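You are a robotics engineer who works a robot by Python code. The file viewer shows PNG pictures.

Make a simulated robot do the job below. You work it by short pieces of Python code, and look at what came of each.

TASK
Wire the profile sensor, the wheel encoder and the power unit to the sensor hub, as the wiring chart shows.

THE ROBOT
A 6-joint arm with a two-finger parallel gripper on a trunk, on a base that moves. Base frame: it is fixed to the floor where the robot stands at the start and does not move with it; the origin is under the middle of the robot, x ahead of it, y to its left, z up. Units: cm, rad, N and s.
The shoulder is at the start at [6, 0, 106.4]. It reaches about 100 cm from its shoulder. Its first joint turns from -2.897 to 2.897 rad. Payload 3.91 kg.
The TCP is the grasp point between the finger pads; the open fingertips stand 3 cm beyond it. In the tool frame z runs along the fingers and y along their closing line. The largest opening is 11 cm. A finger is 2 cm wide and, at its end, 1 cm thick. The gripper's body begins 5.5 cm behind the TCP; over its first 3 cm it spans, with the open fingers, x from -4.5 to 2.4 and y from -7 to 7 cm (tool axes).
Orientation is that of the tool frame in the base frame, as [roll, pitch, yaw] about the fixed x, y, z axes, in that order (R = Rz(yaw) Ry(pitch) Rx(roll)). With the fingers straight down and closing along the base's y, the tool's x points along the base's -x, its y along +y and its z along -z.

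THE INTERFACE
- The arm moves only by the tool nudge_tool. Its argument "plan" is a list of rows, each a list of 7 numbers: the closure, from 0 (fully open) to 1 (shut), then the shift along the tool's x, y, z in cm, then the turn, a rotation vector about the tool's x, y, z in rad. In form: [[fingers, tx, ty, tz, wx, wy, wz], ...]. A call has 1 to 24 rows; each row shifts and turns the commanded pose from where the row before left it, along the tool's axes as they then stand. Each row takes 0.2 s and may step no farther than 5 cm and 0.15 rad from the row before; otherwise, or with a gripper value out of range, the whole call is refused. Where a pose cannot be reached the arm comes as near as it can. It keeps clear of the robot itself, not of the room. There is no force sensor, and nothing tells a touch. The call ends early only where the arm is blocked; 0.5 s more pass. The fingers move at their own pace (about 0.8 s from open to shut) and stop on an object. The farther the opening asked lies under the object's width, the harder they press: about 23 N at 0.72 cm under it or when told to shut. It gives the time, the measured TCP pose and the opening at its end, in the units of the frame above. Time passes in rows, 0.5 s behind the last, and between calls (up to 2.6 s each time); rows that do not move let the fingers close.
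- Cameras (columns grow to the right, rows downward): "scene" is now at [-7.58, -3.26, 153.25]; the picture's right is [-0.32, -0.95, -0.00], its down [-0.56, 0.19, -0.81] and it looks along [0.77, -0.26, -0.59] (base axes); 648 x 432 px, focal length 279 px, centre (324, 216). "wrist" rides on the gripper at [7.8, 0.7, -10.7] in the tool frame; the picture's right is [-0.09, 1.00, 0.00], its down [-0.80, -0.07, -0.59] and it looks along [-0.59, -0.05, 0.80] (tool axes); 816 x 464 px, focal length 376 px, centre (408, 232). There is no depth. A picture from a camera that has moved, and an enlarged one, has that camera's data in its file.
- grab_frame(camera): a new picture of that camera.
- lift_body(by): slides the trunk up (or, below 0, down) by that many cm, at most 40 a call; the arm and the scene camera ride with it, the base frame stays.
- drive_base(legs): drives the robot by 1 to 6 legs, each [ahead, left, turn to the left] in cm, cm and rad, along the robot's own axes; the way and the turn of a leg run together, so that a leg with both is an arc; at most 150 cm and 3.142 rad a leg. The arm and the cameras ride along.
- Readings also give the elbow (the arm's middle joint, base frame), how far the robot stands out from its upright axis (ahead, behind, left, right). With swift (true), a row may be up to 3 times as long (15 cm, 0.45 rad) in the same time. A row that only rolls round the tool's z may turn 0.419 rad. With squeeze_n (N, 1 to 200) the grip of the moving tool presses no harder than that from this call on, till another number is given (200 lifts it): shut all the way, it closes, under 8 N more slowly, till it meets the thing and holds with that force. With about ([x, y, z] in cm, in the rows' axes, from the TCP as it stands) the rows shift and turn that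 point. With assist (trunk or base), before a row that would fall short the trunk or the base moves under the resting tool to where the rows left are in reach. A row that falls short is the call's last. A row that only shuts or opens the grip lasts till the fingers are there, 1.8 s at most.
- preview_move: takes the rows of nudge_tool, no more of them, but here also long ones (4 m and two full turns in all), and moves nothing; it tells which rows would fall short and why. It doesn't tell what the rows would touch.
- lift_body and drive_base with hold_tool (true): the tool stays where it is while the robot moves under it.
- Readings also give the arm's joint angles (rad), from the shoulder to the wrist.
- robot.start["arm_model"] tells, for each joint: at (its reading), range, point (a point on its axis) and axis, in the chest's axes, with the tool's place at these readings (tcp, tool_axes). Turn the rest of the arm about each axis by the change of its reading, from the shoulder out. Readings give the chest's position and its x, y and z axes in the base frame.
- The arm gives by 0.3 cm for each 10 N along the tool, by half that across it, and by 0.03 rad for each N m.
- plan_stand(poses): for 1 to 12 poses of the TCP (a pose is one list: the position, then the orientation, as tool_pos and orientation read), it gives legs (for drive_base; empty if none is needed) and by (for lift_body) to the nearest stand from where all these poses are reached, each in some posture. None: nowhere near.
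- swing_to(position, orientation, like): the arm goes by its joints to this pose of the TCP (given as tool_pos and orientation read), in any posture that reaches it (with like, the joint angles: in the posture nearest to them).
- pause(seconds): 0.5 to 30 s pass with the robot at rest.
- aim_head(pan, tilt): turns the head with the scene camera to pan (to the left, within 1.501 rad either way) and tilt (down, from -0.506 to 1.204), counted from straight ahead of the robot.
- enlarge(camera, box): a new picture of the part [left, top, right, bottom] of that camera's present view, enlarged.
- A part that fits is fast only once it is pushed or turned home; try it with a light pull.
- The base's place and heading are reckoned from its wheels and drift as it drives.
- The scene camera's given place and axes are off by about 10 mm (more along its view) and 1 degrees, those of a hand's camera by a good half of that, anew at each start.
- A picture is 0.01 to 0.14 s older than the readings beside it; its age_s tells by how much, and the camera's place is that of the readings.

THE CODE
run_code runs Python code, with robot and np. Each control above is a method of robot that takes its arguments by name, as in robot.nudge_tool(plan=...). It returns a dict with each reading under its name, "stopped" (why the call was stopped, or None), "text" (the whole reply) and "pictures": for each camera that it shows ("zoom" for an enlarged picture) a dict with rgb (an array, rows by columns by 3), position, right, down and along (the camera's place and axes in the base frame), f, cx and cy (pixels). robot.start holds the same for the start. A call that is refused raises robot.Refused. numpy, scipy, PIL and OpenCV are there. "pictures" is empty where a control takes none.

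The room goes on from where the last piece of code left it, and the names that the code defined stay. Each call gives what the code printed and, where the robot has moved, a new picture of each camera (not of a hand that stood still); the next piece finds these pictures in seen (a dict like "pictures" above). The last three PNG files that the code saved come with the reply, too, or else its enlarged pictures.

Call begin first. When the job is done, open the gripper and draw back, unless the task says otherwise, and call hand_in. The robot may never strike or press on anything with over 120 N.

Request:
begin()

```text
The code runs in /workdir/runs/start0.
t: 0.0
tool_pos: [18.61, -30.33, 124.32]
orientation: [3.141, 0.0, 3.14]
grip_width: 10.99
joint angles: [0.976, 0.026, 0.0, 1.534, 0.0, 1.581, -0.974]
elbow: [3.53, 3.36, 149.71]
trunk travel left (down, up): [-47.9, 6.1]
robot x, y, heading: [-0.06, 0.06, -0.001]
stands out: [28.7, 28.0, 28.0, 37.4]
chest position: [0.04, 0.0, 106.44]
chest axes: [[1.0, 0.0, 0.0002], [0.0, 1.0, 0.0006], [-0.0002, -0.0006, 1.0]]
head pan, tilt: [-0.325, 0.63]
at 0 s; pictures: scene, wrist
```

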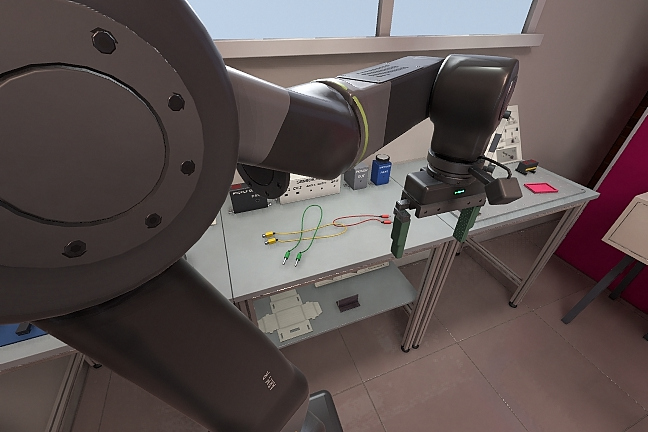

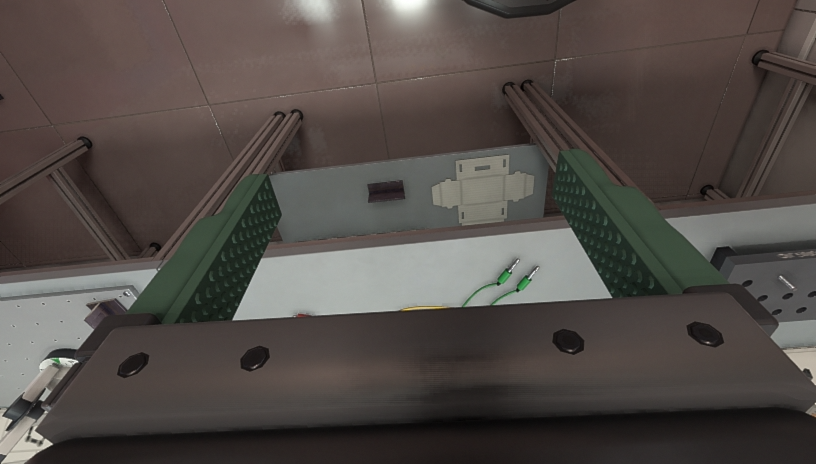

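```python
import json
for k,v in robot.start.items():
    if k not in('pictures',): print(k, v)
for c,p in robot.start['pictures'].items():
    print(c,{k:v for k,v in p.items() if k!='rgb'})
r=robot.enlarge(camera='scene',box=[215,140,415,280])
print(r['text'])
```

```text
stopped None
text t: 0.0
tool_pos: [18.61, -30.33, 124.32]
orientation: [3.141, 0.0, 3.14]
grip_width: 10.99
joint angles: [0.976, 0.026, 0.0, 1.534, 0.0, 1.581, -0.974]
elbow: [3.53, 3.36, 149.71]
trunk travel left (down, up): [-47.9, 6.1]
robot x, y, heading: [-0.06, 0.06, -0.001]
stands out: [28.7, 28.0, 28.0, 37.4]
chest position: [0.04, 0.0, 106.44]
chest axes: [[1.0, 0.0, 0.0002], [0.0, 1.0, 0.0006], [-0.0002, -0.0006, 1.0]]
head pan, tilt: [-0.325, 0.63]
t 0.0
tool_pos [18.61, -30.33, 124.32]
orientation [3.141, 0.0, 3.14]
grip_width 10.99
joint angles [0.976, 0.026, 0.0, 1.534, 0.0, 1.581, -0.974]
elbow [3.53, 3.36, 149.71]
trunk travel left (down, up) [-47.9, 6.1]
robot x, y, heading [-0.06, 0.06, -0.001]
stands out [28.7, 28.0, 28.0, 37.4]
chest position [0.04, 0.0, 106.44]
chest axes [[1.0, 0.0, 0.0002], [0.0, 1.0, 0.0006], [-0.0002, -0.0006, 1.0]]
head pan, tilt [-0.325, 0.63]
arm_model {'at': [0.97477, 0.02635, 0.0, 1.5338, 0.0, 1.58144, -0.97477], 'range': [[-2.86234, 2.86234], [-1.46608, 2.05949], [0.0, 0.0], [0.03491, 2.6529], [-2.86234, 2.86234], [-2.00713, 2.00713], [-3.00197, 3.00197]], 'point': [[6.02, 0.05, -17.99], [6.02, 0.06, 0.01], [6.22, -0.21, 12.91], [3.86, 3.28, 43.13], [10.36, -6.3, 38.25], [18.71, -30.21, 38.53], [18.71, -30.21, 31.53]], 'axis': [[-0.0002, -0.0006, -1.0], [0.8276, 0.5613, -0.0005], [0.0, 0.0, 0.0], [0.8276, 0.5613, -0.0005], [0.5613, -0.8275, 0.011], [0.8276, 0.5613, -0.0006], [-0.0003, -0.0006, -1.0]], 'slides': [False, False, False, False, False, False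, False], 'tcp': [18.71, -30.22, 18.03], 'tool_axes': [[-1.0, 0.0001, 0.0003], [0.0001, 1.0, -0.0006], [-0.0003, -0.0006, -1.0]]}
scene {'position': array([ -7.58,  -3.26, 153.25]), 'right': array([-3.182e-01, -9.480e-01, -6.000e-04]), 'down': array([-0.558 ,  0.1878, -0.8083]), 'along': array([ 0.7664, -0.2569, -0.5888]), 'f': 278.6, 'cx': 324.0, 'cy': 216.0, 'age_s': 0.047}
wrist {'position': array([ 10.94, -29.63, 135.19]), 'right': array([8.800e-02, 9.961e-01, 1.000e-04]), 'down': array([ 0.8005, -0.0707,  0.5951]), 'along': array([ 0.5928, -0.0523, -0.8037]), 'f': 376.4, 'cx': 408.0, 'cy': 232.0, 'age_s': 0.055}
3.09 times; it has an f, cx and cy of its own
at 0 s; pictures: 002_zoom.png
```

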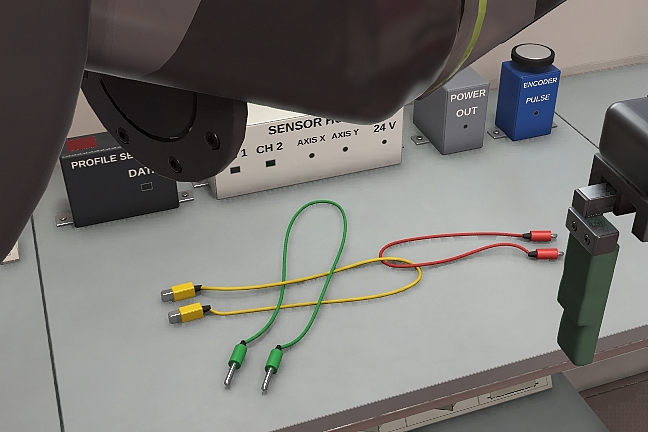

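```python
import numpy as np, cv2
from scipy.spatial.transform import Rotation as Ro
from PIL import Image
np.set_printoptions(precision=3,suppress=True)
def save(img,name): Image.fromarray(np.ascontiguousarray(img)).save(name)
def ray(p,u,v):
    d=np.array(p['along'])+np.array(p['right'])*(u-p['cx'])/p['f']+np.array(p['down'])*(v-p['cy'])/p['f']
    return np.array(p['position'],float), d/np.linalg.norm(d)
def onz(p,u,v,z):
    o,d=ray(p,u,v); return o+d*(z-o[2])/d[2]
def proj(p,X):
    d=np.array(X,float)-p['position']; z=d@p['along']
    return np.array([p['cx']+p['f']*(d@p['right'])/z, p['cy']+p['f']*(d@p['down'])/z])
def tri(obs):
    A=np.zeros((3,3));b=np.zeros(3);rs=[]
    for p,u,v in obs:
        o,d=ray(p,u,v);M=np.eye(3)-np.outer(d,d);A+=M;b+=M@o;rs.append((o,M))
    X=np.linalg.solve(A,b)
    return X,[round(float(np.linalg.norm(M@(X-o))),2) for o,M in rs]
S0=robot.start['pictures']['scene'];W0=robot.start['pictures']['wrist']
r=robot.enlarge(camera='scene',box=[450,90,600,220])
r=robot.enlarge(camera='scene',box=[150,150,300,260])
```

```text
at 0 s; pictures: 003_zoom.png, 004_zoom.png
```

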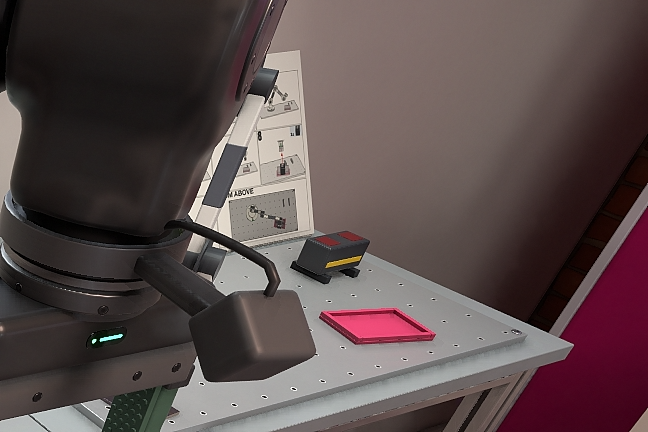

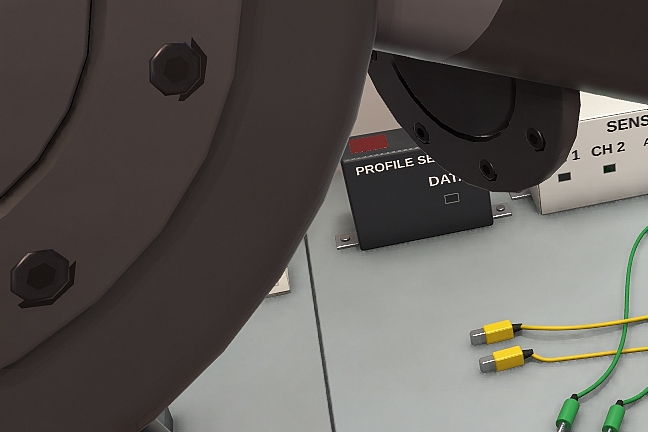

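```python
print(tri([(S0,286.5,254.5),(W0,503,277)]))
print(tri([(S0,298.5,256),(W0,522,285)]))
print(tri([(S0,286.5,254.5),(W0,522,285)]))
print(tri([(S0,298.5,256),(W0,503,277)]))
for z in(75,80,85,90):
  print(z,[onz(S0,u,v,z) for u,v in [(234,213),(281,204),(339,192),(355,190),(375,185),(235,298),(450,237)]])
```

```text
(array([ 68.293, -14.341,  78.412]), [1.64, 1.64])
(array([ 53.917, -15.553,  92.8  ]), [0.1, 0.1])
(array([ 61.742, -13.13 ,  86.091]), [0.61, 0.61])
(array([ 59.194, -16.772,  86.473]), [0.71, 0.71])
75 [array([110.517,   3.126,  75.   ]), array([111.025, -20.025,  75.   ]), array([112.588, -52.109,  75.   ]), array([111.764, -61.16 ,  75.   ]), array([113.211, -74.04 ,  75.   ]), array([59.053,  6.323, 75.   ]), array([ 62.295, -84.097,  75.   ])]
80 [array([102.97 ,   2.718,  80.   ]), array([103.447, -18.954,  80.   ]), array([104.91 , -48.987,  80.   ]), array([104.138, -57.461,  80.   ]), array([105.493, -69.517,  80.   ]), array([54.796,  5.71 , 80.   ]), array([ 57.83 , -78.932,  80.   ])]
85 [array([95.424,  2.31 , 85.   ]), array([ 95.868, -17.883,  85.   ]), array([ 97.231, -45.866,  85.   ]), array([ 96.512, -53.761,  85.   ]), array([ 97.775, -64.995,  85.   ]), array([50.538,  5.098, 85.   ]), array([ 53.365, -73.766,  85.   ])]
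90 [array([87.878,  1.902, 90.   ]), array([ 88.289, -16.811,  90.   ]), array([ 89.553, -42.745,  90.   ]), array([ 88.886, -50.061,  90.   ]), array([ 90.057, -60.472,  90.   ]), array([46.28 ,  4.486, 90.   ]), array([ 48.9  , -68.601,  90.   ])]
at 0 s; pictures: none, as the robot has not moved
```

```python
ST={'r':robot.start,'g':0.0}
def Rof(o): return Ro.from_euler('xyz',o).as_matrix()
def pose():
    r=ST['r']; return np.array(r['tool_pos'],float),Rof(r['orientation'])
def upd(r,show=True):
    if 'tool_pos' in r: ST['r']=r
    if show: print('t',r.get('t'),'pos',r.get('tool_pos'),'ori',r.get('orientation'),'w',r.get('grip_width'),'q',r.get('joint angles'),'stopped',r.get('stopped'))
    return r
def rows_to(wps,g=None,step=4.0,astep=0.12,start=None):
    P,R=start if start is not None else pose()
    g=ST['g'] if g is None else g
    rows=[]
    for P1,R1 in wps:
        P1=np.array(P1,float); R1=R if R1 is None else R1
        rv=Ro.from_matrix(R.T@R1).as_rotvec()
        n=max(1,int(np.ceil(max(np.linalg.norm(P1-P)/step,np.linalg.norm(rv)/astep))))
        dP=(P1-P)/n; dR=Ro.from_rotvec(rv/n).as_matrix()
        for i in range(n):
            rows.append([float(g)]+[float(x) for x in R.T@dP]+[float(x) for x in rv/n]); R=R@dR
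        P=P1;R=R1
    return rows
def run_rows(rows,**kw):
    r=None
    for i in range(0,len(rows),24):
        r=robot.nudge_tool(plan=rows[i:i+24],**kw); upd(r,False)
        if r['stopped']: break
    return upd(r)
def move(P,R=None,step=4.0,astep=0.12,**kw):
    return run_rows(rows_to([(P,R)],step=step,astep=astep),**kw)
def preview(wps):
    r=robot.preview_move(plan=rows_to(wps,step=1e3,astep=1e3)); print(r['text'])
RD=np.array([[-1,0,0],[0,1,0],[0,0,-1.]])
def Rz(a): return Ro.from_euler('z',a).as_matrix()
def Ry(a): return Ro.from_euler('y',a).as_matrix()
def Rx(a): return Ro.from_euler('x',a).as_matrix()
preview([([22,-62,120],RD)])
r=move([22,-62,120],RD)
print(r['text'])
upd(robot.aim_head(pan=0.0,tilt=0.6))
```

```text
every row is in reach
t 2.9 pos [21.95, -62.16, 120.02] ori [3.139, 0.0, 3.14] w 10.99 q [1.216, 0.798, 0.0, 0.62, 0.0, 1.724, -1.216] stopped None
t: 2.9
tool_pos: [21.95, -62.16, 120.02]
orientation: [3.139, 0.0, 3.14]
grip_width: 10.99
joint angles: [1.216, 0.798, 0.0, 0.62, 0.0, 1.724, -1.216]
elbow: [15.61, -25.6, 140.04]
joints allow a turn about the tool's z of: [4.189, -1.745]
trunk travel left (down, up): [-47.9, 6.1]
robot x, y, heading: [-0.06, 0.06, -0.001]
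stands out: [32.8, 28.0, 28.0, 69.2]
chest position: [0.01, -0.3, 106.35]
chest axes: [[1.0, 0.0, -0.0002], [0.0, 1.0, 0.0021], [0.0002, -0.0021, 1.0]]
head pan, tilt: [-0.325, 0.63]
t 4.1 pos [22.02, -62.23, 120.12] ori [3.139, 0.0, 3.14] w 10.99 q [1.215, 0.798, 0.0, 0.616, 0.0, 1.726, -1.215] stopped None
at 4 s; pictures: scene, wrist
```

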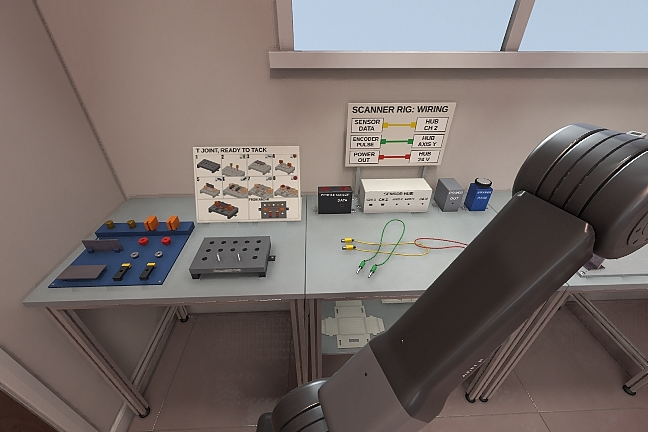

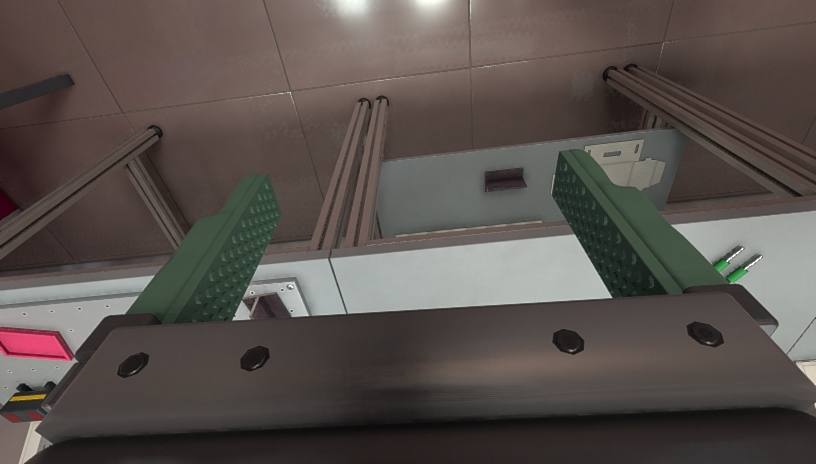

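```python
S1=seen['scene'];W1=seen['wrist']
print(tri([(W0,503,277),(W1,722,265),(S1,372.5,269.5)]))
print(tri([(W0,522,285),(W1,737,275),(S1,362,264.5)]))
print(tri([(W0,503,277),(W1,722,265)]))
print(tri([(W0,522,285),(W1,737,275)]))
Z1=robot.enlarge(camera='scene',box=[335,95,470,185])['pictures']['zoom']
Z2=robot.enlarge(camera='scene',box=[310,160,430,240])['pictures']['zoom']
Z3=robot.enlarge(camera='scene',box=[390,160,510,240])['pictures']['zoom']
```

```text
(array([ 57.989, -16.428,  86.911]), [0.62, 0.55, 0.72])
(array([ 60.329, -13.112,  86.903]), [0.45, 0.46, 0.65])
(array([ 56.547, -17.362,  87.944]), [0.17, 0.17])
(array([ 59.228, -13.811,  87.551]), [0.12, 0.12])
at 4 s; pictures: 009_zoom.png, 010_zoom.png, 011_zoom.png
```

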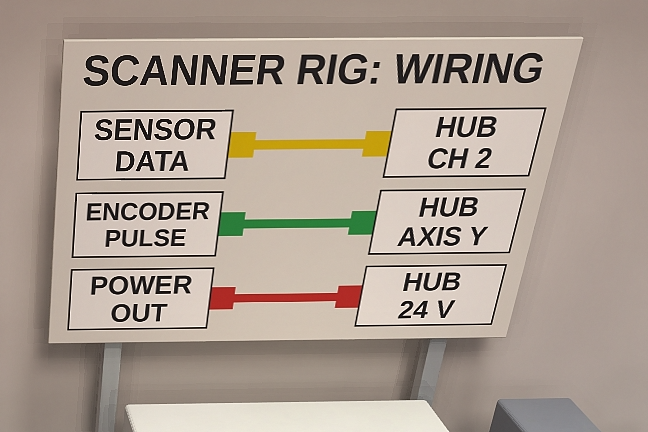

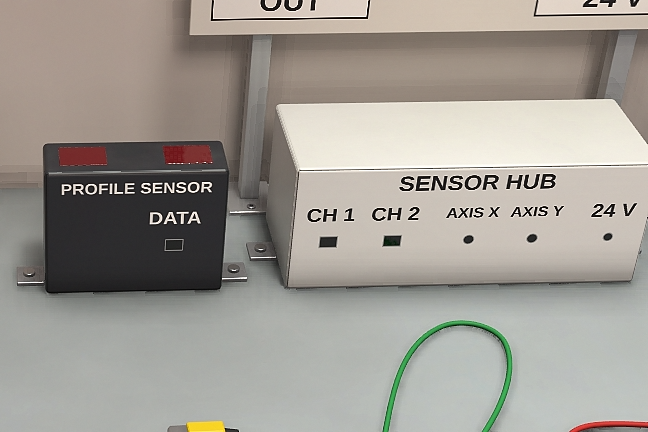

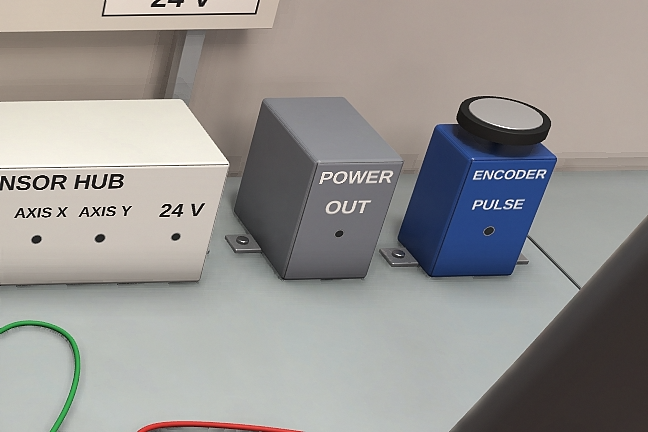

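```python
zt=86.5
for n,(p,u,v) in dict(sensL=(Z2,47,292),sensR=(Z2,221,290),hubL=(Z2,288,287),hubR=(Z2,632,281),powL=(Z3,283,279),powR=(Z3,365,277),encL=(Z3,430,277),encR=(Z3,513,275),edge1=(S1,310,293),edge2=(S1,410,291)).items():
    print(n,onz(p,u,v,zt))
def onx(p,u,v,x):
    o,d=ray(p,u,v); return o+d*(x-o[0])/d[0]
for n,(p,u,v) in dict(data=(Z2,174,245),ch2=(Z2,392,241),ay=(Z2,532,238),v24=(Z2,607,237),out=(Z3,339,233),pulse=(Z3,489,231),hubtop=(Z2,300,168),senstop=(Z2,48,171),powtop=(Z3,318,163),enctop=(Z3,470,160)).items():
    print(n,onx(p,u,v,94))
upd(robot.aim_head(pan=-1.3,tilt=0.7))
```

```text
sensL [92.132  2.121 86.5  ]
sensR [ 92.379 -11.727  86.5  ]
hubL [ 92.792 -17.108  86.5  ]
hubR [ 93.58  -44.795  86.5  ]
powL [ 93.851 -51.545  86.5  ]
powR [ 94.124 -58.239  86.5  ]
encL [ 94.109 -63.462  86.5  ]
encR [ 94.382 -70.268  86.5  ]
edge1 [49.476  4.076 86.5  ]
edge2 [ 50.202 -26.396  86.5  ]
data [94.    -7.961 89.717]
ch2 [ 94.    -25.201  90.06 ]
ay [ 94.    -36.232  90.319]
v24 [ 94.    -42.14   90.401]
out [ 94.    -54.997  90.749]
pulse [ 94.    -66.764  90.913]
hubtop [ 94.    -17.376  96.679]
senstop [94.     1.946 96.452]
powtop [ 94.    -51.757  97.052]
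enctop [ 94.    -63.299  97.291]
t 6.0 pos [22.02, -62.23, 120.12] ori [3.139, 0.0, 3.14] w 10.99 q [1.215, 0.798, 0.0, 0.618, 0.0, 1.726, -1.215] stopped None
at 6 s; pictures: scene, wrist
```

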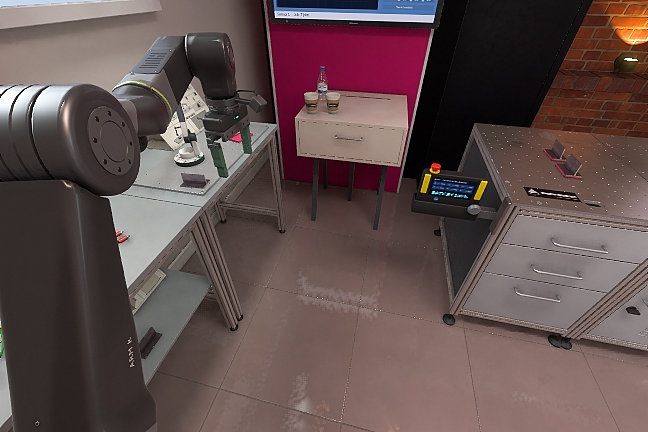

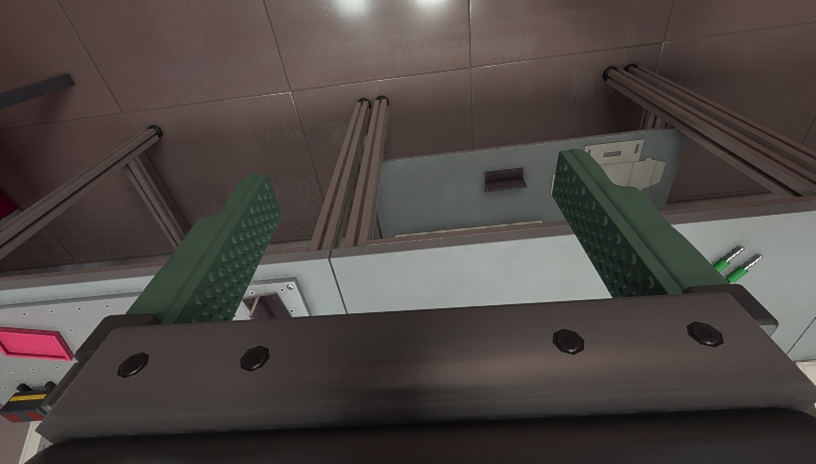

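```python
r=upd(robot.drive_base(legs=[[0,-36,0],[13,0,0]])); print(r['text'])
upd(robot.aim_head(pan=0.0,tilt=0.72))
```

```text
t 9.6 pos [36.26, -97.76, 120.09] ori [3.139, -0.001, -3.125] w 10.99 q [1.215, 0.798, 0.0, 0.618, 0.0, 1.726, -1.215] stopped None
t: 9.6
tool_pos: [36.26, -97.76, 120.09]
orientation: [3.139, -0.001, -3.125]
grip_width: 10.99
joint angles: [1.215, 0.798, 0.0, 0.618, 0.0, 1.726, -1.215]
elbow: [29.01, -61.05, 140.21]
trunk travel left (down, up): [-47.9, 6.1]
robot x, y, heading: [13.21, -35.9, 0.016]
stands out: [32.9, 28.0, 28.0, 69.2]
chest position: [13.19, -36.19, 106.43]
chest axes: [[0.9998, 0.0176, -0.0003], [-0.0176, 0.9998, 0.0022], [0.0004, -0.0022, 1.0]]
head pan, tilt: [-1.302, 0.698]
t 11.5 pos [36.24, -97.76, 120.09] ori [3.139, -0.001, -3.125] w 10.99 q [1.215, 0.798, 0.0, 0.616, 0.0, 1.726, -1.215] stopped None
at 11 s; pictures: scene, wrist
```

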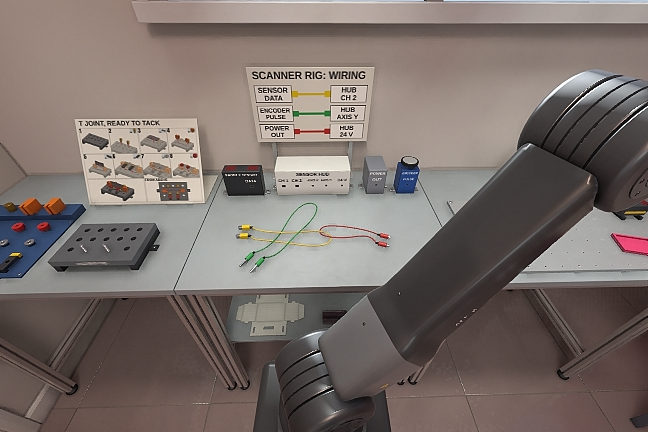

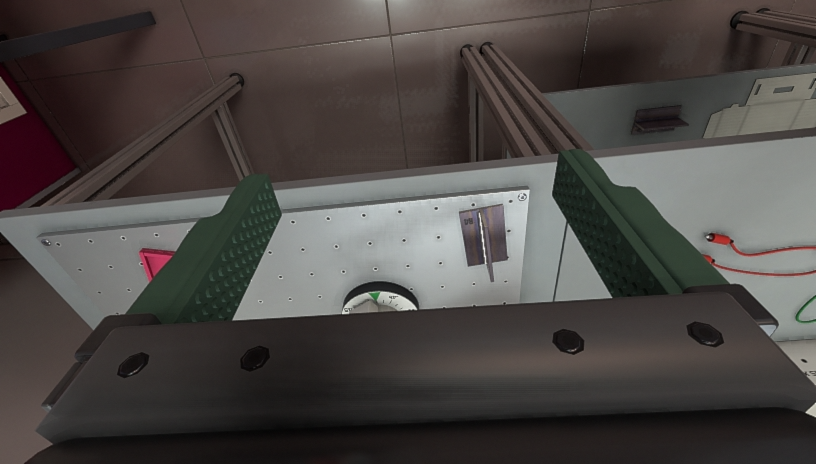

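```python
S2=seen['scene']
Z4=robot.enlarge(camera='scene',box=[215,150,425,290])['pictures']['zoom']
Z5=robot.enlarge(camera='scene',box=[228,200,348,280])['pictures']['zoom']
Z6=robot.enlarge(camera='scene',box=[295,200,403,272])['pictures']['zoom']
```

```text
at 11 s; pictures: 017_zoom.png, 018_zoom.png, 019_zoom.png
```

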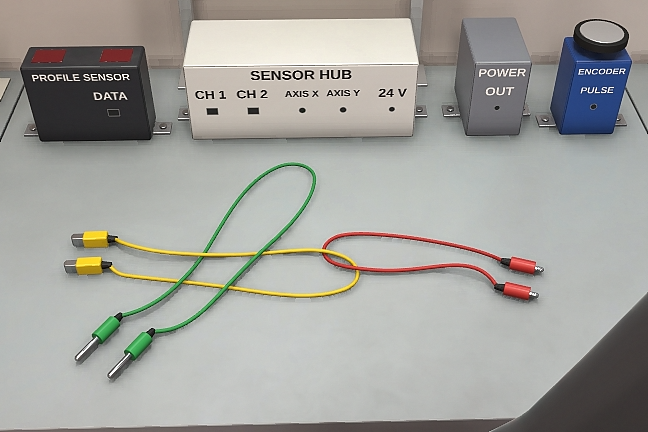

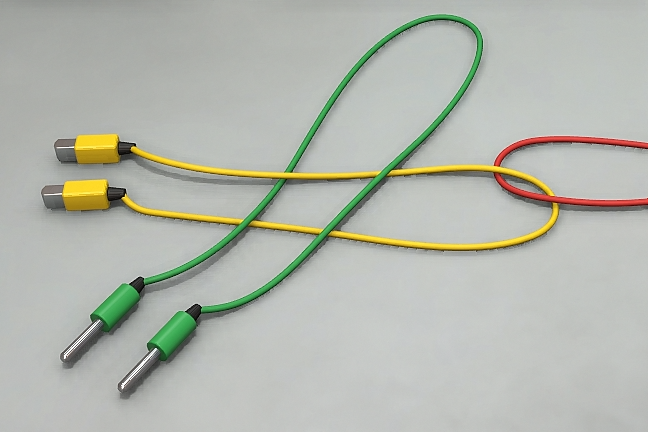

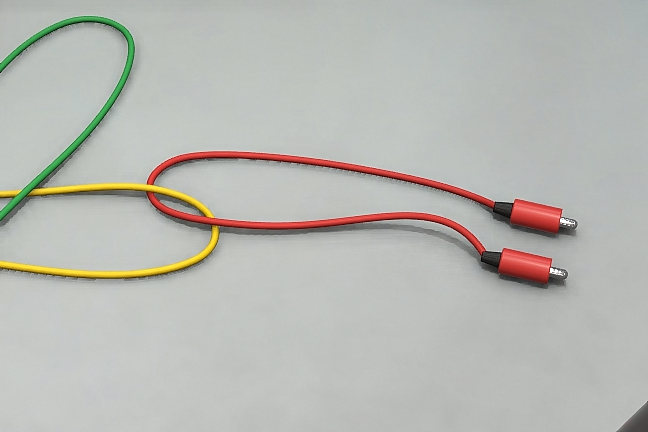

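```python
preview([([50,-60,120],RD),([70,-35,115],RD)])
run_rows(rows_to([([50,-60,120],RD),([70,-35,115],RD)]))
```

```text
every row is in reach
t 16.0 pos [69.98, -34.77, 115.11] ori [-3.139, 0.003, 3.138] w 10.99 q [-0.129, 0.489, 0.0, 1.255, 0.0, 1.395, 0.148] stopped None
at 16 s; pictures: scene, wrist
```

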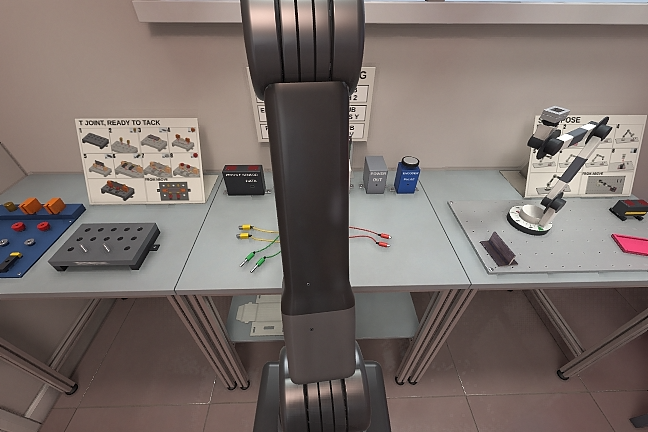

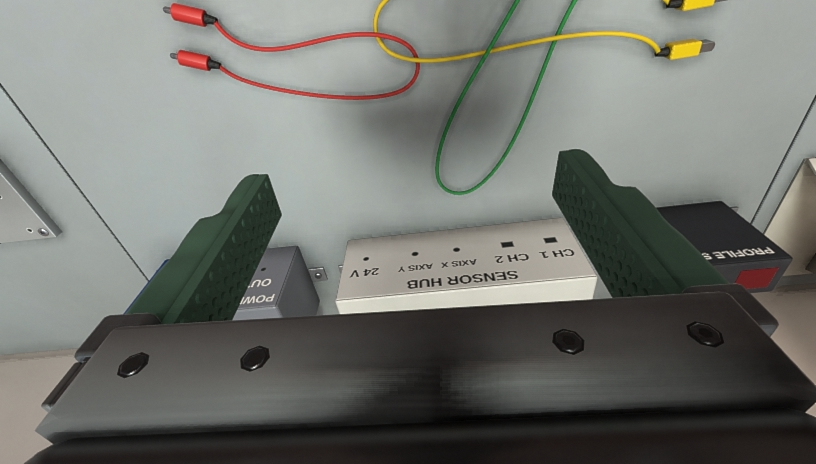

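```python
V=[]
def snap(name=None):
    r=robot.grab_frame(camera='wrist'); p=r['pictures']['wrist']
    p=dict(p); P,R=pose(); p['P']=P; p['R']=R; V.append(p)
    if name: save(p['rgb'],name)
    return p
r=robot.grab_frame(camera='wrist'); print(r.keys(), r['text'])
snap()
move([80,-35,103],RD); upd(robot.pause(seconds=0.5)); snap('a.png')
move([80,-25,103],Rz(-0.6)@RD); upd(robot.pause(seconds=0.5)); snap('b.png')
move([80,-45,103],Rz(0.6)@RD); upd(robot.pause(seconds=0.5)); snap('c.png')
```

```text
dict_keys(['stopped', 'text', 'taken', 'pictures']) taken
t 17.9 pos [79.72, -35.31, 102.7] ori [-3.14, -0.002, 3.141] w 10.99 q [-0.099, 0.806, 0.0, 1.094, -0.002, 1.239, 0.119] stopped None
t 18.4 pos [79.73, -35.3, 102.69] ori [-3.14, -0.002, 3.141] w 10.99 q [-0.099, 0.808, 0.0, 1.094, -0.002, 1.239, 0.119] stopped None
t 19.9 pos [80.31, -24.68, 103.02] ori [-3.14, 0.0, 2.548] w 10.99 q [-0.267, 0.838, 0.0, 1.028, -0.002, 1.274, 0.878] stopped None
t 20.4 pos [80.29, -24.75, 102.98] ori [3.137, -0.004, 2.55] w 10.99 q [-0.264, 0.836, 0.0, 1.028, 0.005, 1.274, 0.873] stopped None
t 22.9 pos [79.89, -45.15, 103.27] ori [-3.135, -0.005, -2.543] w 10.99 q [0.063, 0.82, 0.0, 1.054, -0.007, 1.267, -0.642] stopped None
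t 23.4 pos [79.89, -45.13, 103.27] ori [-3.136, -0.004, -2.544] w 10.99 q [0.061, 0.82, 0.0, 1.054, -0.007, 1.265, -0.641] stopped None
at 23 s; pictures: scene, wrist, a.png, b.png, c.png
```

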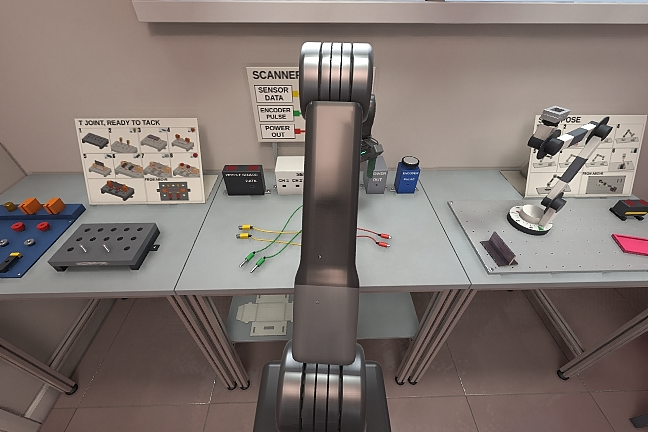

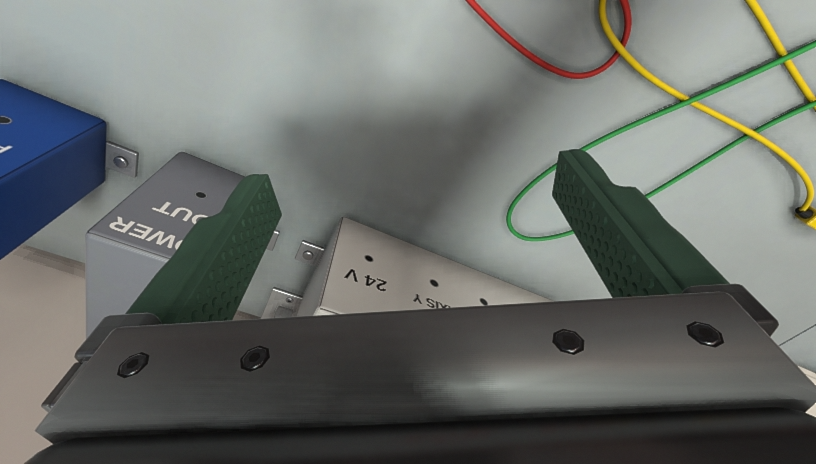

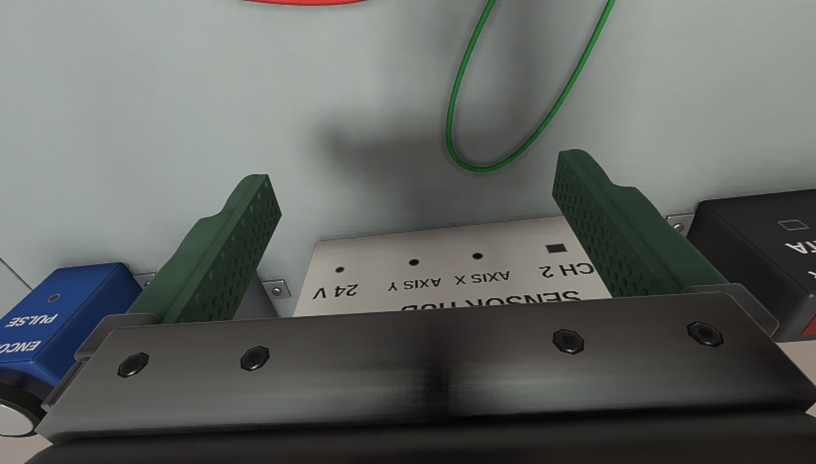

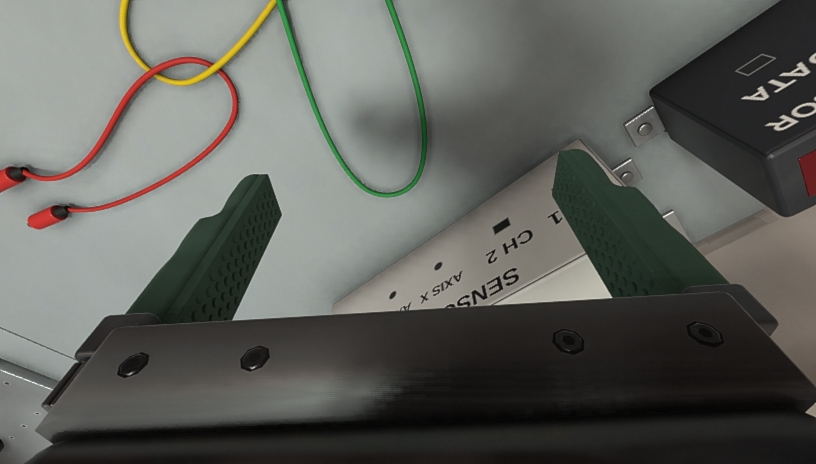

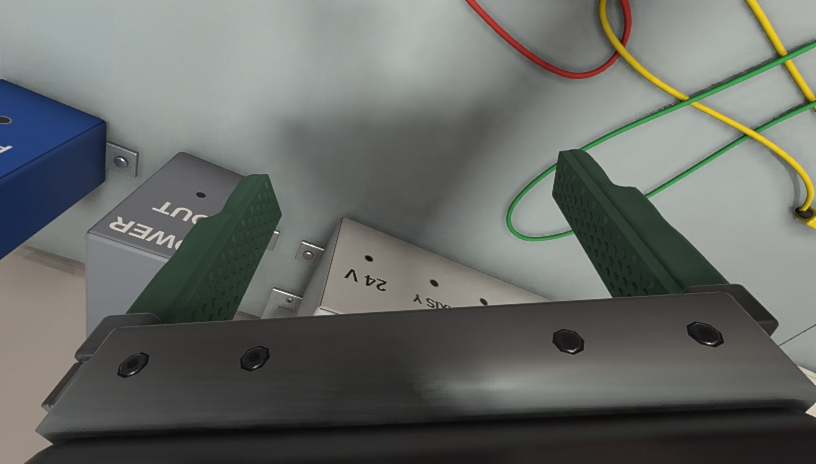

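```python
def RT(yaw,t): return Rz(yaw)@Ry(-t)@RD
T=np.radians(22)
ims=[]
for y in(-66.5,-55,-42):
    move([83,y,96.5],RT(0,T)); upd(robot.pause(seconds=0.5),False); ims.append(snap()['rgb'])
for i,n in enumerate('abc'): save(ims[i][::-1,::-1],n+'.png')
```

```text
t 25.6 pos [83.09, -66.25, 96.49] ori [3.136, 0.383, -3.141] w 10.99 q [0.417, 0.965, 0.0, 0.99, 0.202, 0.841, -0.51] stopped None
t 27.3 pos [83.2, -55.26, 96.52] ori [3.137, 0.383, 3.133] w 10.99 q [0.241, 0.88, 0.0, 1.183, 0.127, 0.705, -0.297] stopped None
t 29.1 pos [82.53, -41.66, 96.21] ori [-3.135, 0.383, -3.138] w 10.99 q [0.003, 0.826, 0.0, 1.333, -0.019, 0.599, 0.026] stopped None
at 30 s; pictures: scene, wrist, a.png, b.png, c.png
```

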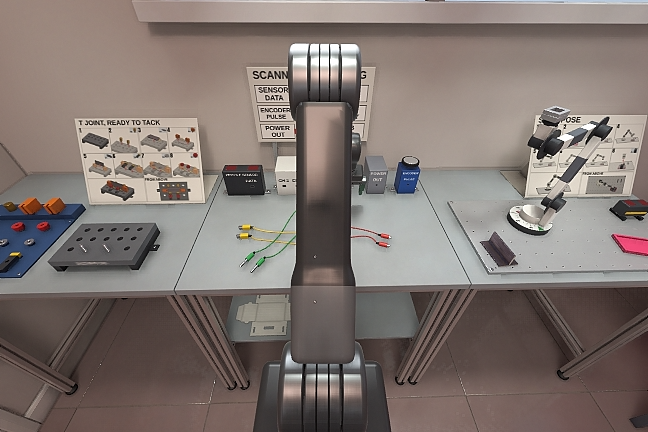

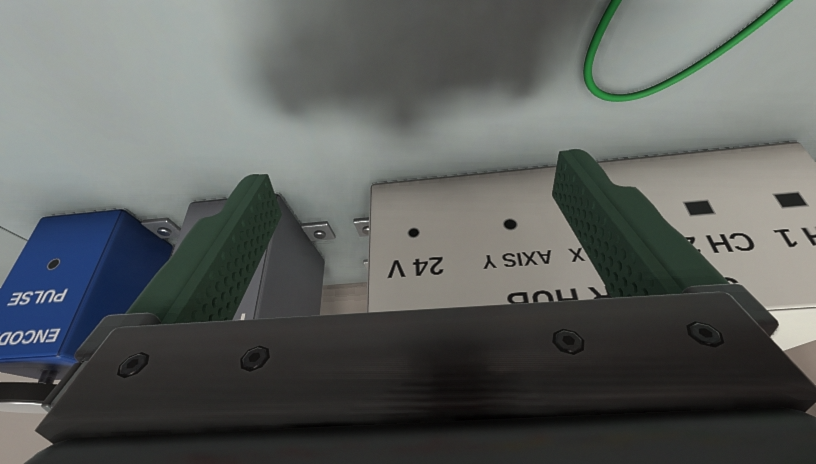

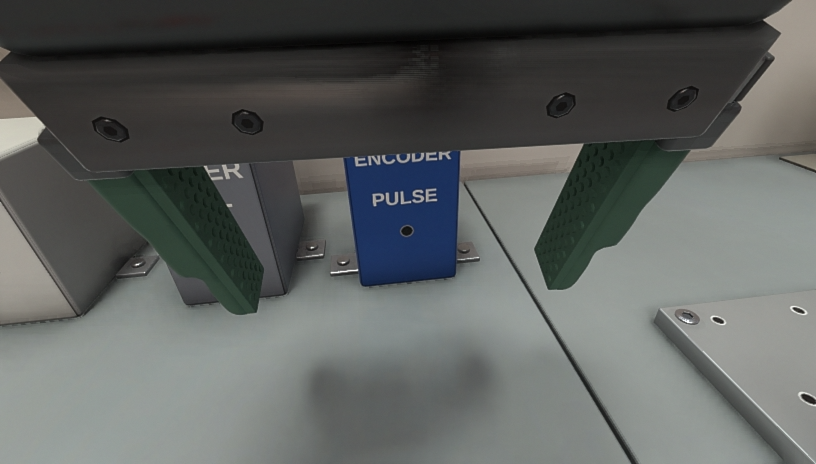

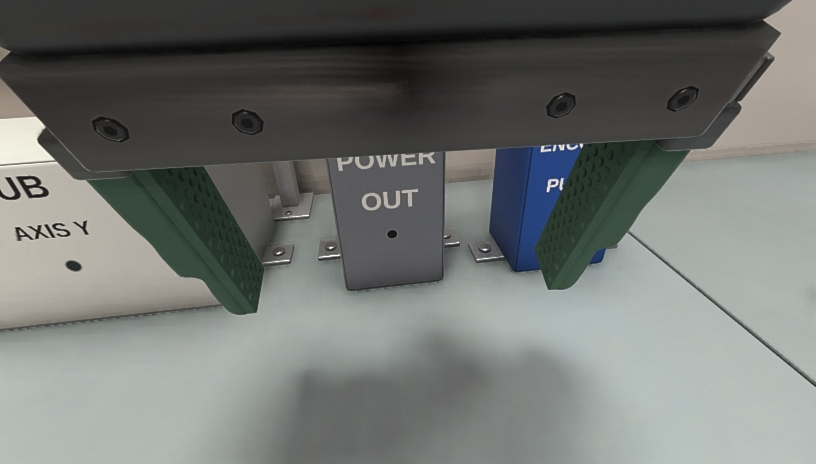

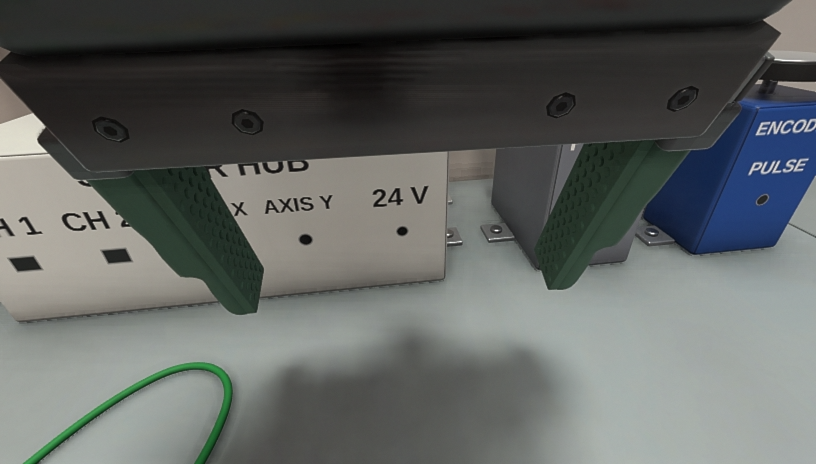

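```python
ims=[]
for y in(-33,-25,-8):
    move([83,y,96.5],RT(0,T)); upd(robot.pause(seconds=0.5),False); p=snap()
    if y>-30:
        z=robot.enlarge(camera='wrist',box=[340,195,476,272])['pictures']['zoom']; ims.append(z['rgb'])
save(V[-2]['rgb'][::-1,::-1],'a.png')
save(ims[0][::-1,::-1],'b.png');save(ims[1][::-1,::-1],'c.png')
```

```text
t 31.2 pos [83.22, -33.14, 96.27] ori [-3.136, 0.383, -3.138] w 10.99 q [-0.145, 0.831, 0.0, 1.337, -0.115, 0.597, 0.243] stopped None
t 32.8 pos [82.57, -24.98, 96.66] ori [3.139, 0.391, 3.139] w 10.99 q [-0.286, 0.833, 0.0, 1.335, -0.197, 0.606, 0.447] stopped None
t 34.7 pos [83.41, -7.88, 96.62] ori [3.141, 0.379, 3.138] w 10.99 q [-0.539, 0.955, 0.0, 1.101, -0.284, 0.775, 0.73] stopped None
at 35 s; pictures: scene, wrist, a.png, b.png, c.png
```

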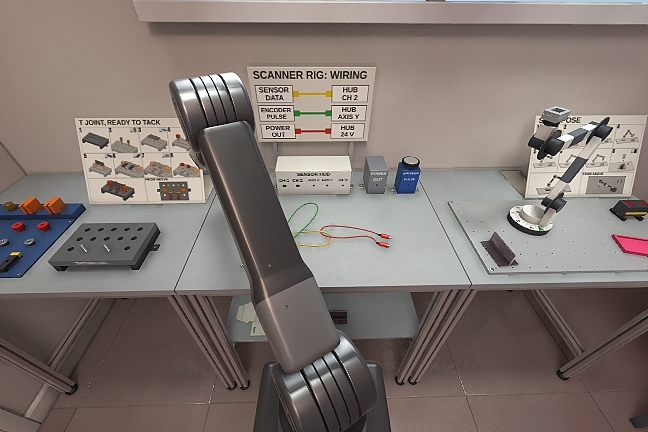

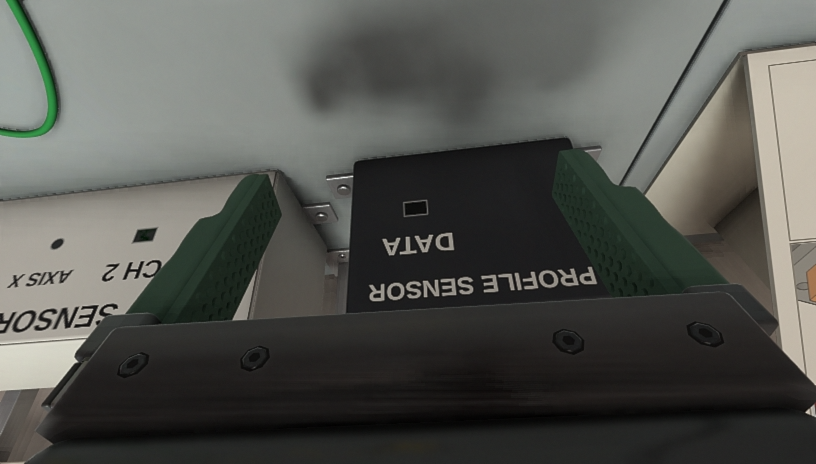

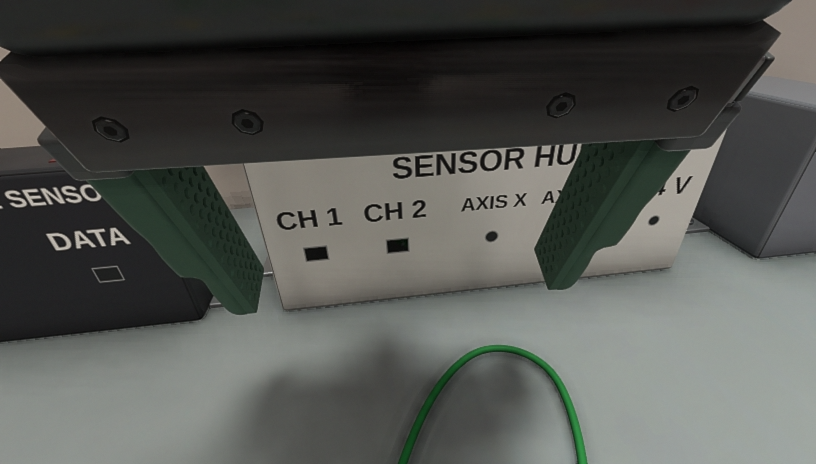

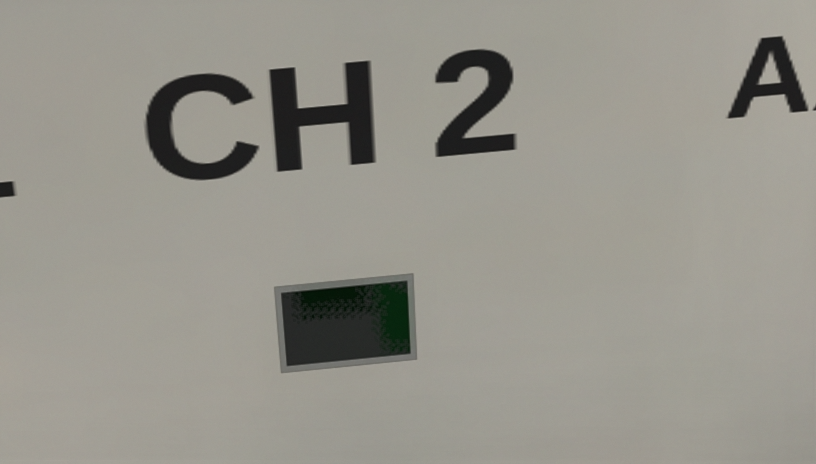

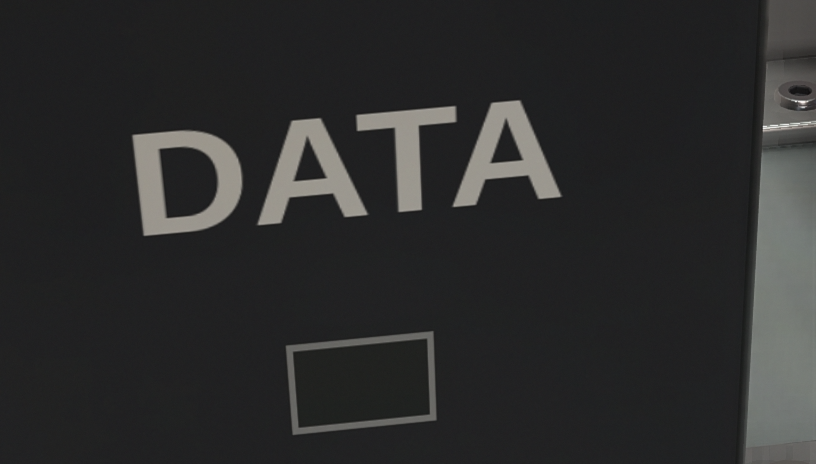

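```python
print(len(V))
for p in V:
    print(p['P'], p['R'].T@(p['position']-p['P']), p['R'].T@p['right'],p['R'].T@p['along'],p['f'])
def fl(u,v): return (815-u,463-v)
man={0:dict(v24=(366,259),ay=(415,254),ax=(456,250),ch2=(507,244),ch1=(550,240),out=(263,269)),
1:dict(v24=(340,270),ay=(414,262),ax=(477,256),ch2=(556,248),data=(793,225),pulse=(54,298)),
2:dict(ay=(392,295),ax=(438,266),ch2=(502,226),data=(755,65)),
3:dict(v24=(369,259),ay=(434,283),ax=(484,302),out=(201,195)),
4:dict(pulse=fl(406,231)),
5:dict(out=fl(392,234),ay=fl(73,266)),
6:dict(v24=(413,233),ay=(510,224),ch2=(699,207),ch1=(791,200),pulse=(54,264)),
8:dict(ch1=fl(316,254),ch2=fl(398,246),ax=fl(491,236),v24=fl(653,220),data=fl(108,274)),
9:dict(data=(415,208),ch2=(145,235),ax=(57,244))}
def blob(img,u,v,r=9):
    u=int(round(u));v=int(round(v))
    x0=max(0,u-r);y0=max(0,v-r)
    c=img[y0:v+r+1,x0:u+r+1].astype(np.float32)
    k=6
    c=cv2.resize(c,None,fx=k,fy=k,interpolation=cv2.INTER_CUBIC)
    b=np.median(np.concatenate([c[0],c[-1],c[:,0],c[:,-1]]),axis=0)
    d=np.linalg.norm(c-b,axis=2)
    m=(d>0.45*np.percentile(d,97)).astype(np.uint8)
    n,l,st,ce=cv2.connectedComponentsWithStats(m)
    pts=[]
    for i in range(1,n):
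        x,y,w,h,a=st[i]
        if x>0 and y>0 and x+w<m.shape[1] and y+h<m.shape[0] and a>40: pts.append(np.argwhere(l==i)[:,::-1])
    if not pts: return None,c
    h=cv2.convexHull(np.concatenate(pts).astype(np.int32)); M=cv2.moments(h)
    cx,cy=M['m10']/M['m00'],M['m01']/M['m00']
    c=np.clip(c,0,255).astype(np.uint8).copy(); cv2.polylines(c,[h],True,(255,0,0),1)
    return (x0+(cx+.5)/k,y0+(cy+.5)/k),c
OBS=[];tiles=[]
for i,d in man.items():
    for n,(u,v) in d.items():
        uv,c=blob(V[i]['rgb'],u,v,9 if n in('v24','ay','ax','out','pulse') else (12 if i==0 else 23))
        t=cv2.resize(np.clip(c,0,255).astype(np.uint8),(100,100)); cv2.putText(t,f'{i}{n}',(2,12),0,0.45,(255,255,0),1); tiles.append(t)
        if uv: OBS.append((i,n,*uv))
        print(i,n,(u,v),np.round(uv,1) if uv else None)
while len(tiles)%10: tiles.append(np.zeros((100,100,3),np.uint8))
save(np.vstack([np.hstack(tiles[i:i+10]) for i in range(0,len(tiles),10)]),'a.png')
```

```text
10
[ 69.98 -34.77 115.11] [  7.61    0.425 -10.714] [-0.086  0.996 -0.002] [-0.592 -0.05   0.805] 376.4
[ 79.73 -35.3  102.69] [  7.642   0.768 -10.706] [-0.091  0.996 -0.001] [-0.593 -0.053  0.804] 376.4
[ 80.29 -24.75 102.98] [  7.817   0.682 -10.766] [-0.089  0.996  0.001] [-0.592 -0.053  0.804] 376.4
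[ 79.89 -45.13 103.27] [  7.695   0.551 -10.763] [-0.087  0.996 -0.001] [-0.593 -0.051  0.804] 376.4
[ 83.09 -66.24  96.5 ] [  7.544   0.707 -10.787] [-0.088  0.996 -0.002] [-0.593 -0.051  0.803] 376.4
[ 83.17 -55.28  96.54] [  7.938   0.731 -10.548] [-0.086  0.996  0.002] [-0.593 -0.053  0.804] 376.4
[ 82.6  -41.66  96.24] [  7.68    0.64  -10.612] [-0.088  0.996 -0.001] [-0.593 -0.051  0.803] 376.4
[ 83.23 -33.14  96.28] [  7.986   0.491 -10.735] [-0.089  0.996  0.001] [-0.592 -0.054  0.804] 376.4
[ 82.58 -25.02  96.66] [  7.697   0.71  -10.665] [-0.086  0.996  0.001] [-0.593 -0.052  0.804] 376.4
[83.4  -7.87 96.59] [  7.619   0.557 -10.687] [-0.085  0.996 -0.003] [-0.594 -0.049  0.803] 376.4
0 v24 (366, 259) [366.1 258.9]
0 ay (415, 254) [415.1 254. ]
0 ax (456, 250) [456.6 249.8]
0 ch2 (507, 244) [507.3 244.6]
0 ch1 (550, 240) [550.4 240.2]
0 out (263, 269) [263.4 269.4]
1 v24 (340, 270) [339.9 269.8]
1 ay (414, 262) [414.1 262.4]
1 ax (477, 256) [477.6 256.1]
1 ch2 (556, 248) [559.6 254.5]
1 data (793, 225) [793. 225.]
1 pulse (54, 298) [ 53.8 298. ]
2 ay (392, 295) [392.8 295.2]
2 ax (438, 266) [438.4 266.2]
2 ch2 (502, 226) [501.6 226.1]
2 data (755, 65) [755.5  64.7]
3 v24 (369, 259) [369.  258.5]
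3 ay (434, 283) [434.2 283.2]
3 ax (484, 302) None
3 out (201, 195) [200.9 195. ]
4 pulse (409, 232) [409.1 233. ]
5 out (423, 229) [423.8 229.8]
5 ay (742, 197) [742.4 198. ]
6 v24 (413, 233) [413.7 232.8]
6 ay (510, 224) [510.2 224.4]
6 ch2 (699, 207) [699.1 208. ]
6 ch1 (791, 200) [790.5 200. ]
6 pulse (54, 264) [ 53.5 264.2]
8 ch1 (499, 209) [499.7 210.3]
8 ch2 (417, 217) [418.3 218.3]
8 ax (324, 227) [324.4 227.4]
8 v24 (162, 243) [162.2 243.4]
8 data (707, 189) [707.7 189.8]
9 data (415, 208) [415.6 208.4]
9 ch2 (145, 235) [145.1 235.3]
9 ax (57, 244) [ 57.4 244. ]
at 35 s; pictures: a.png
```

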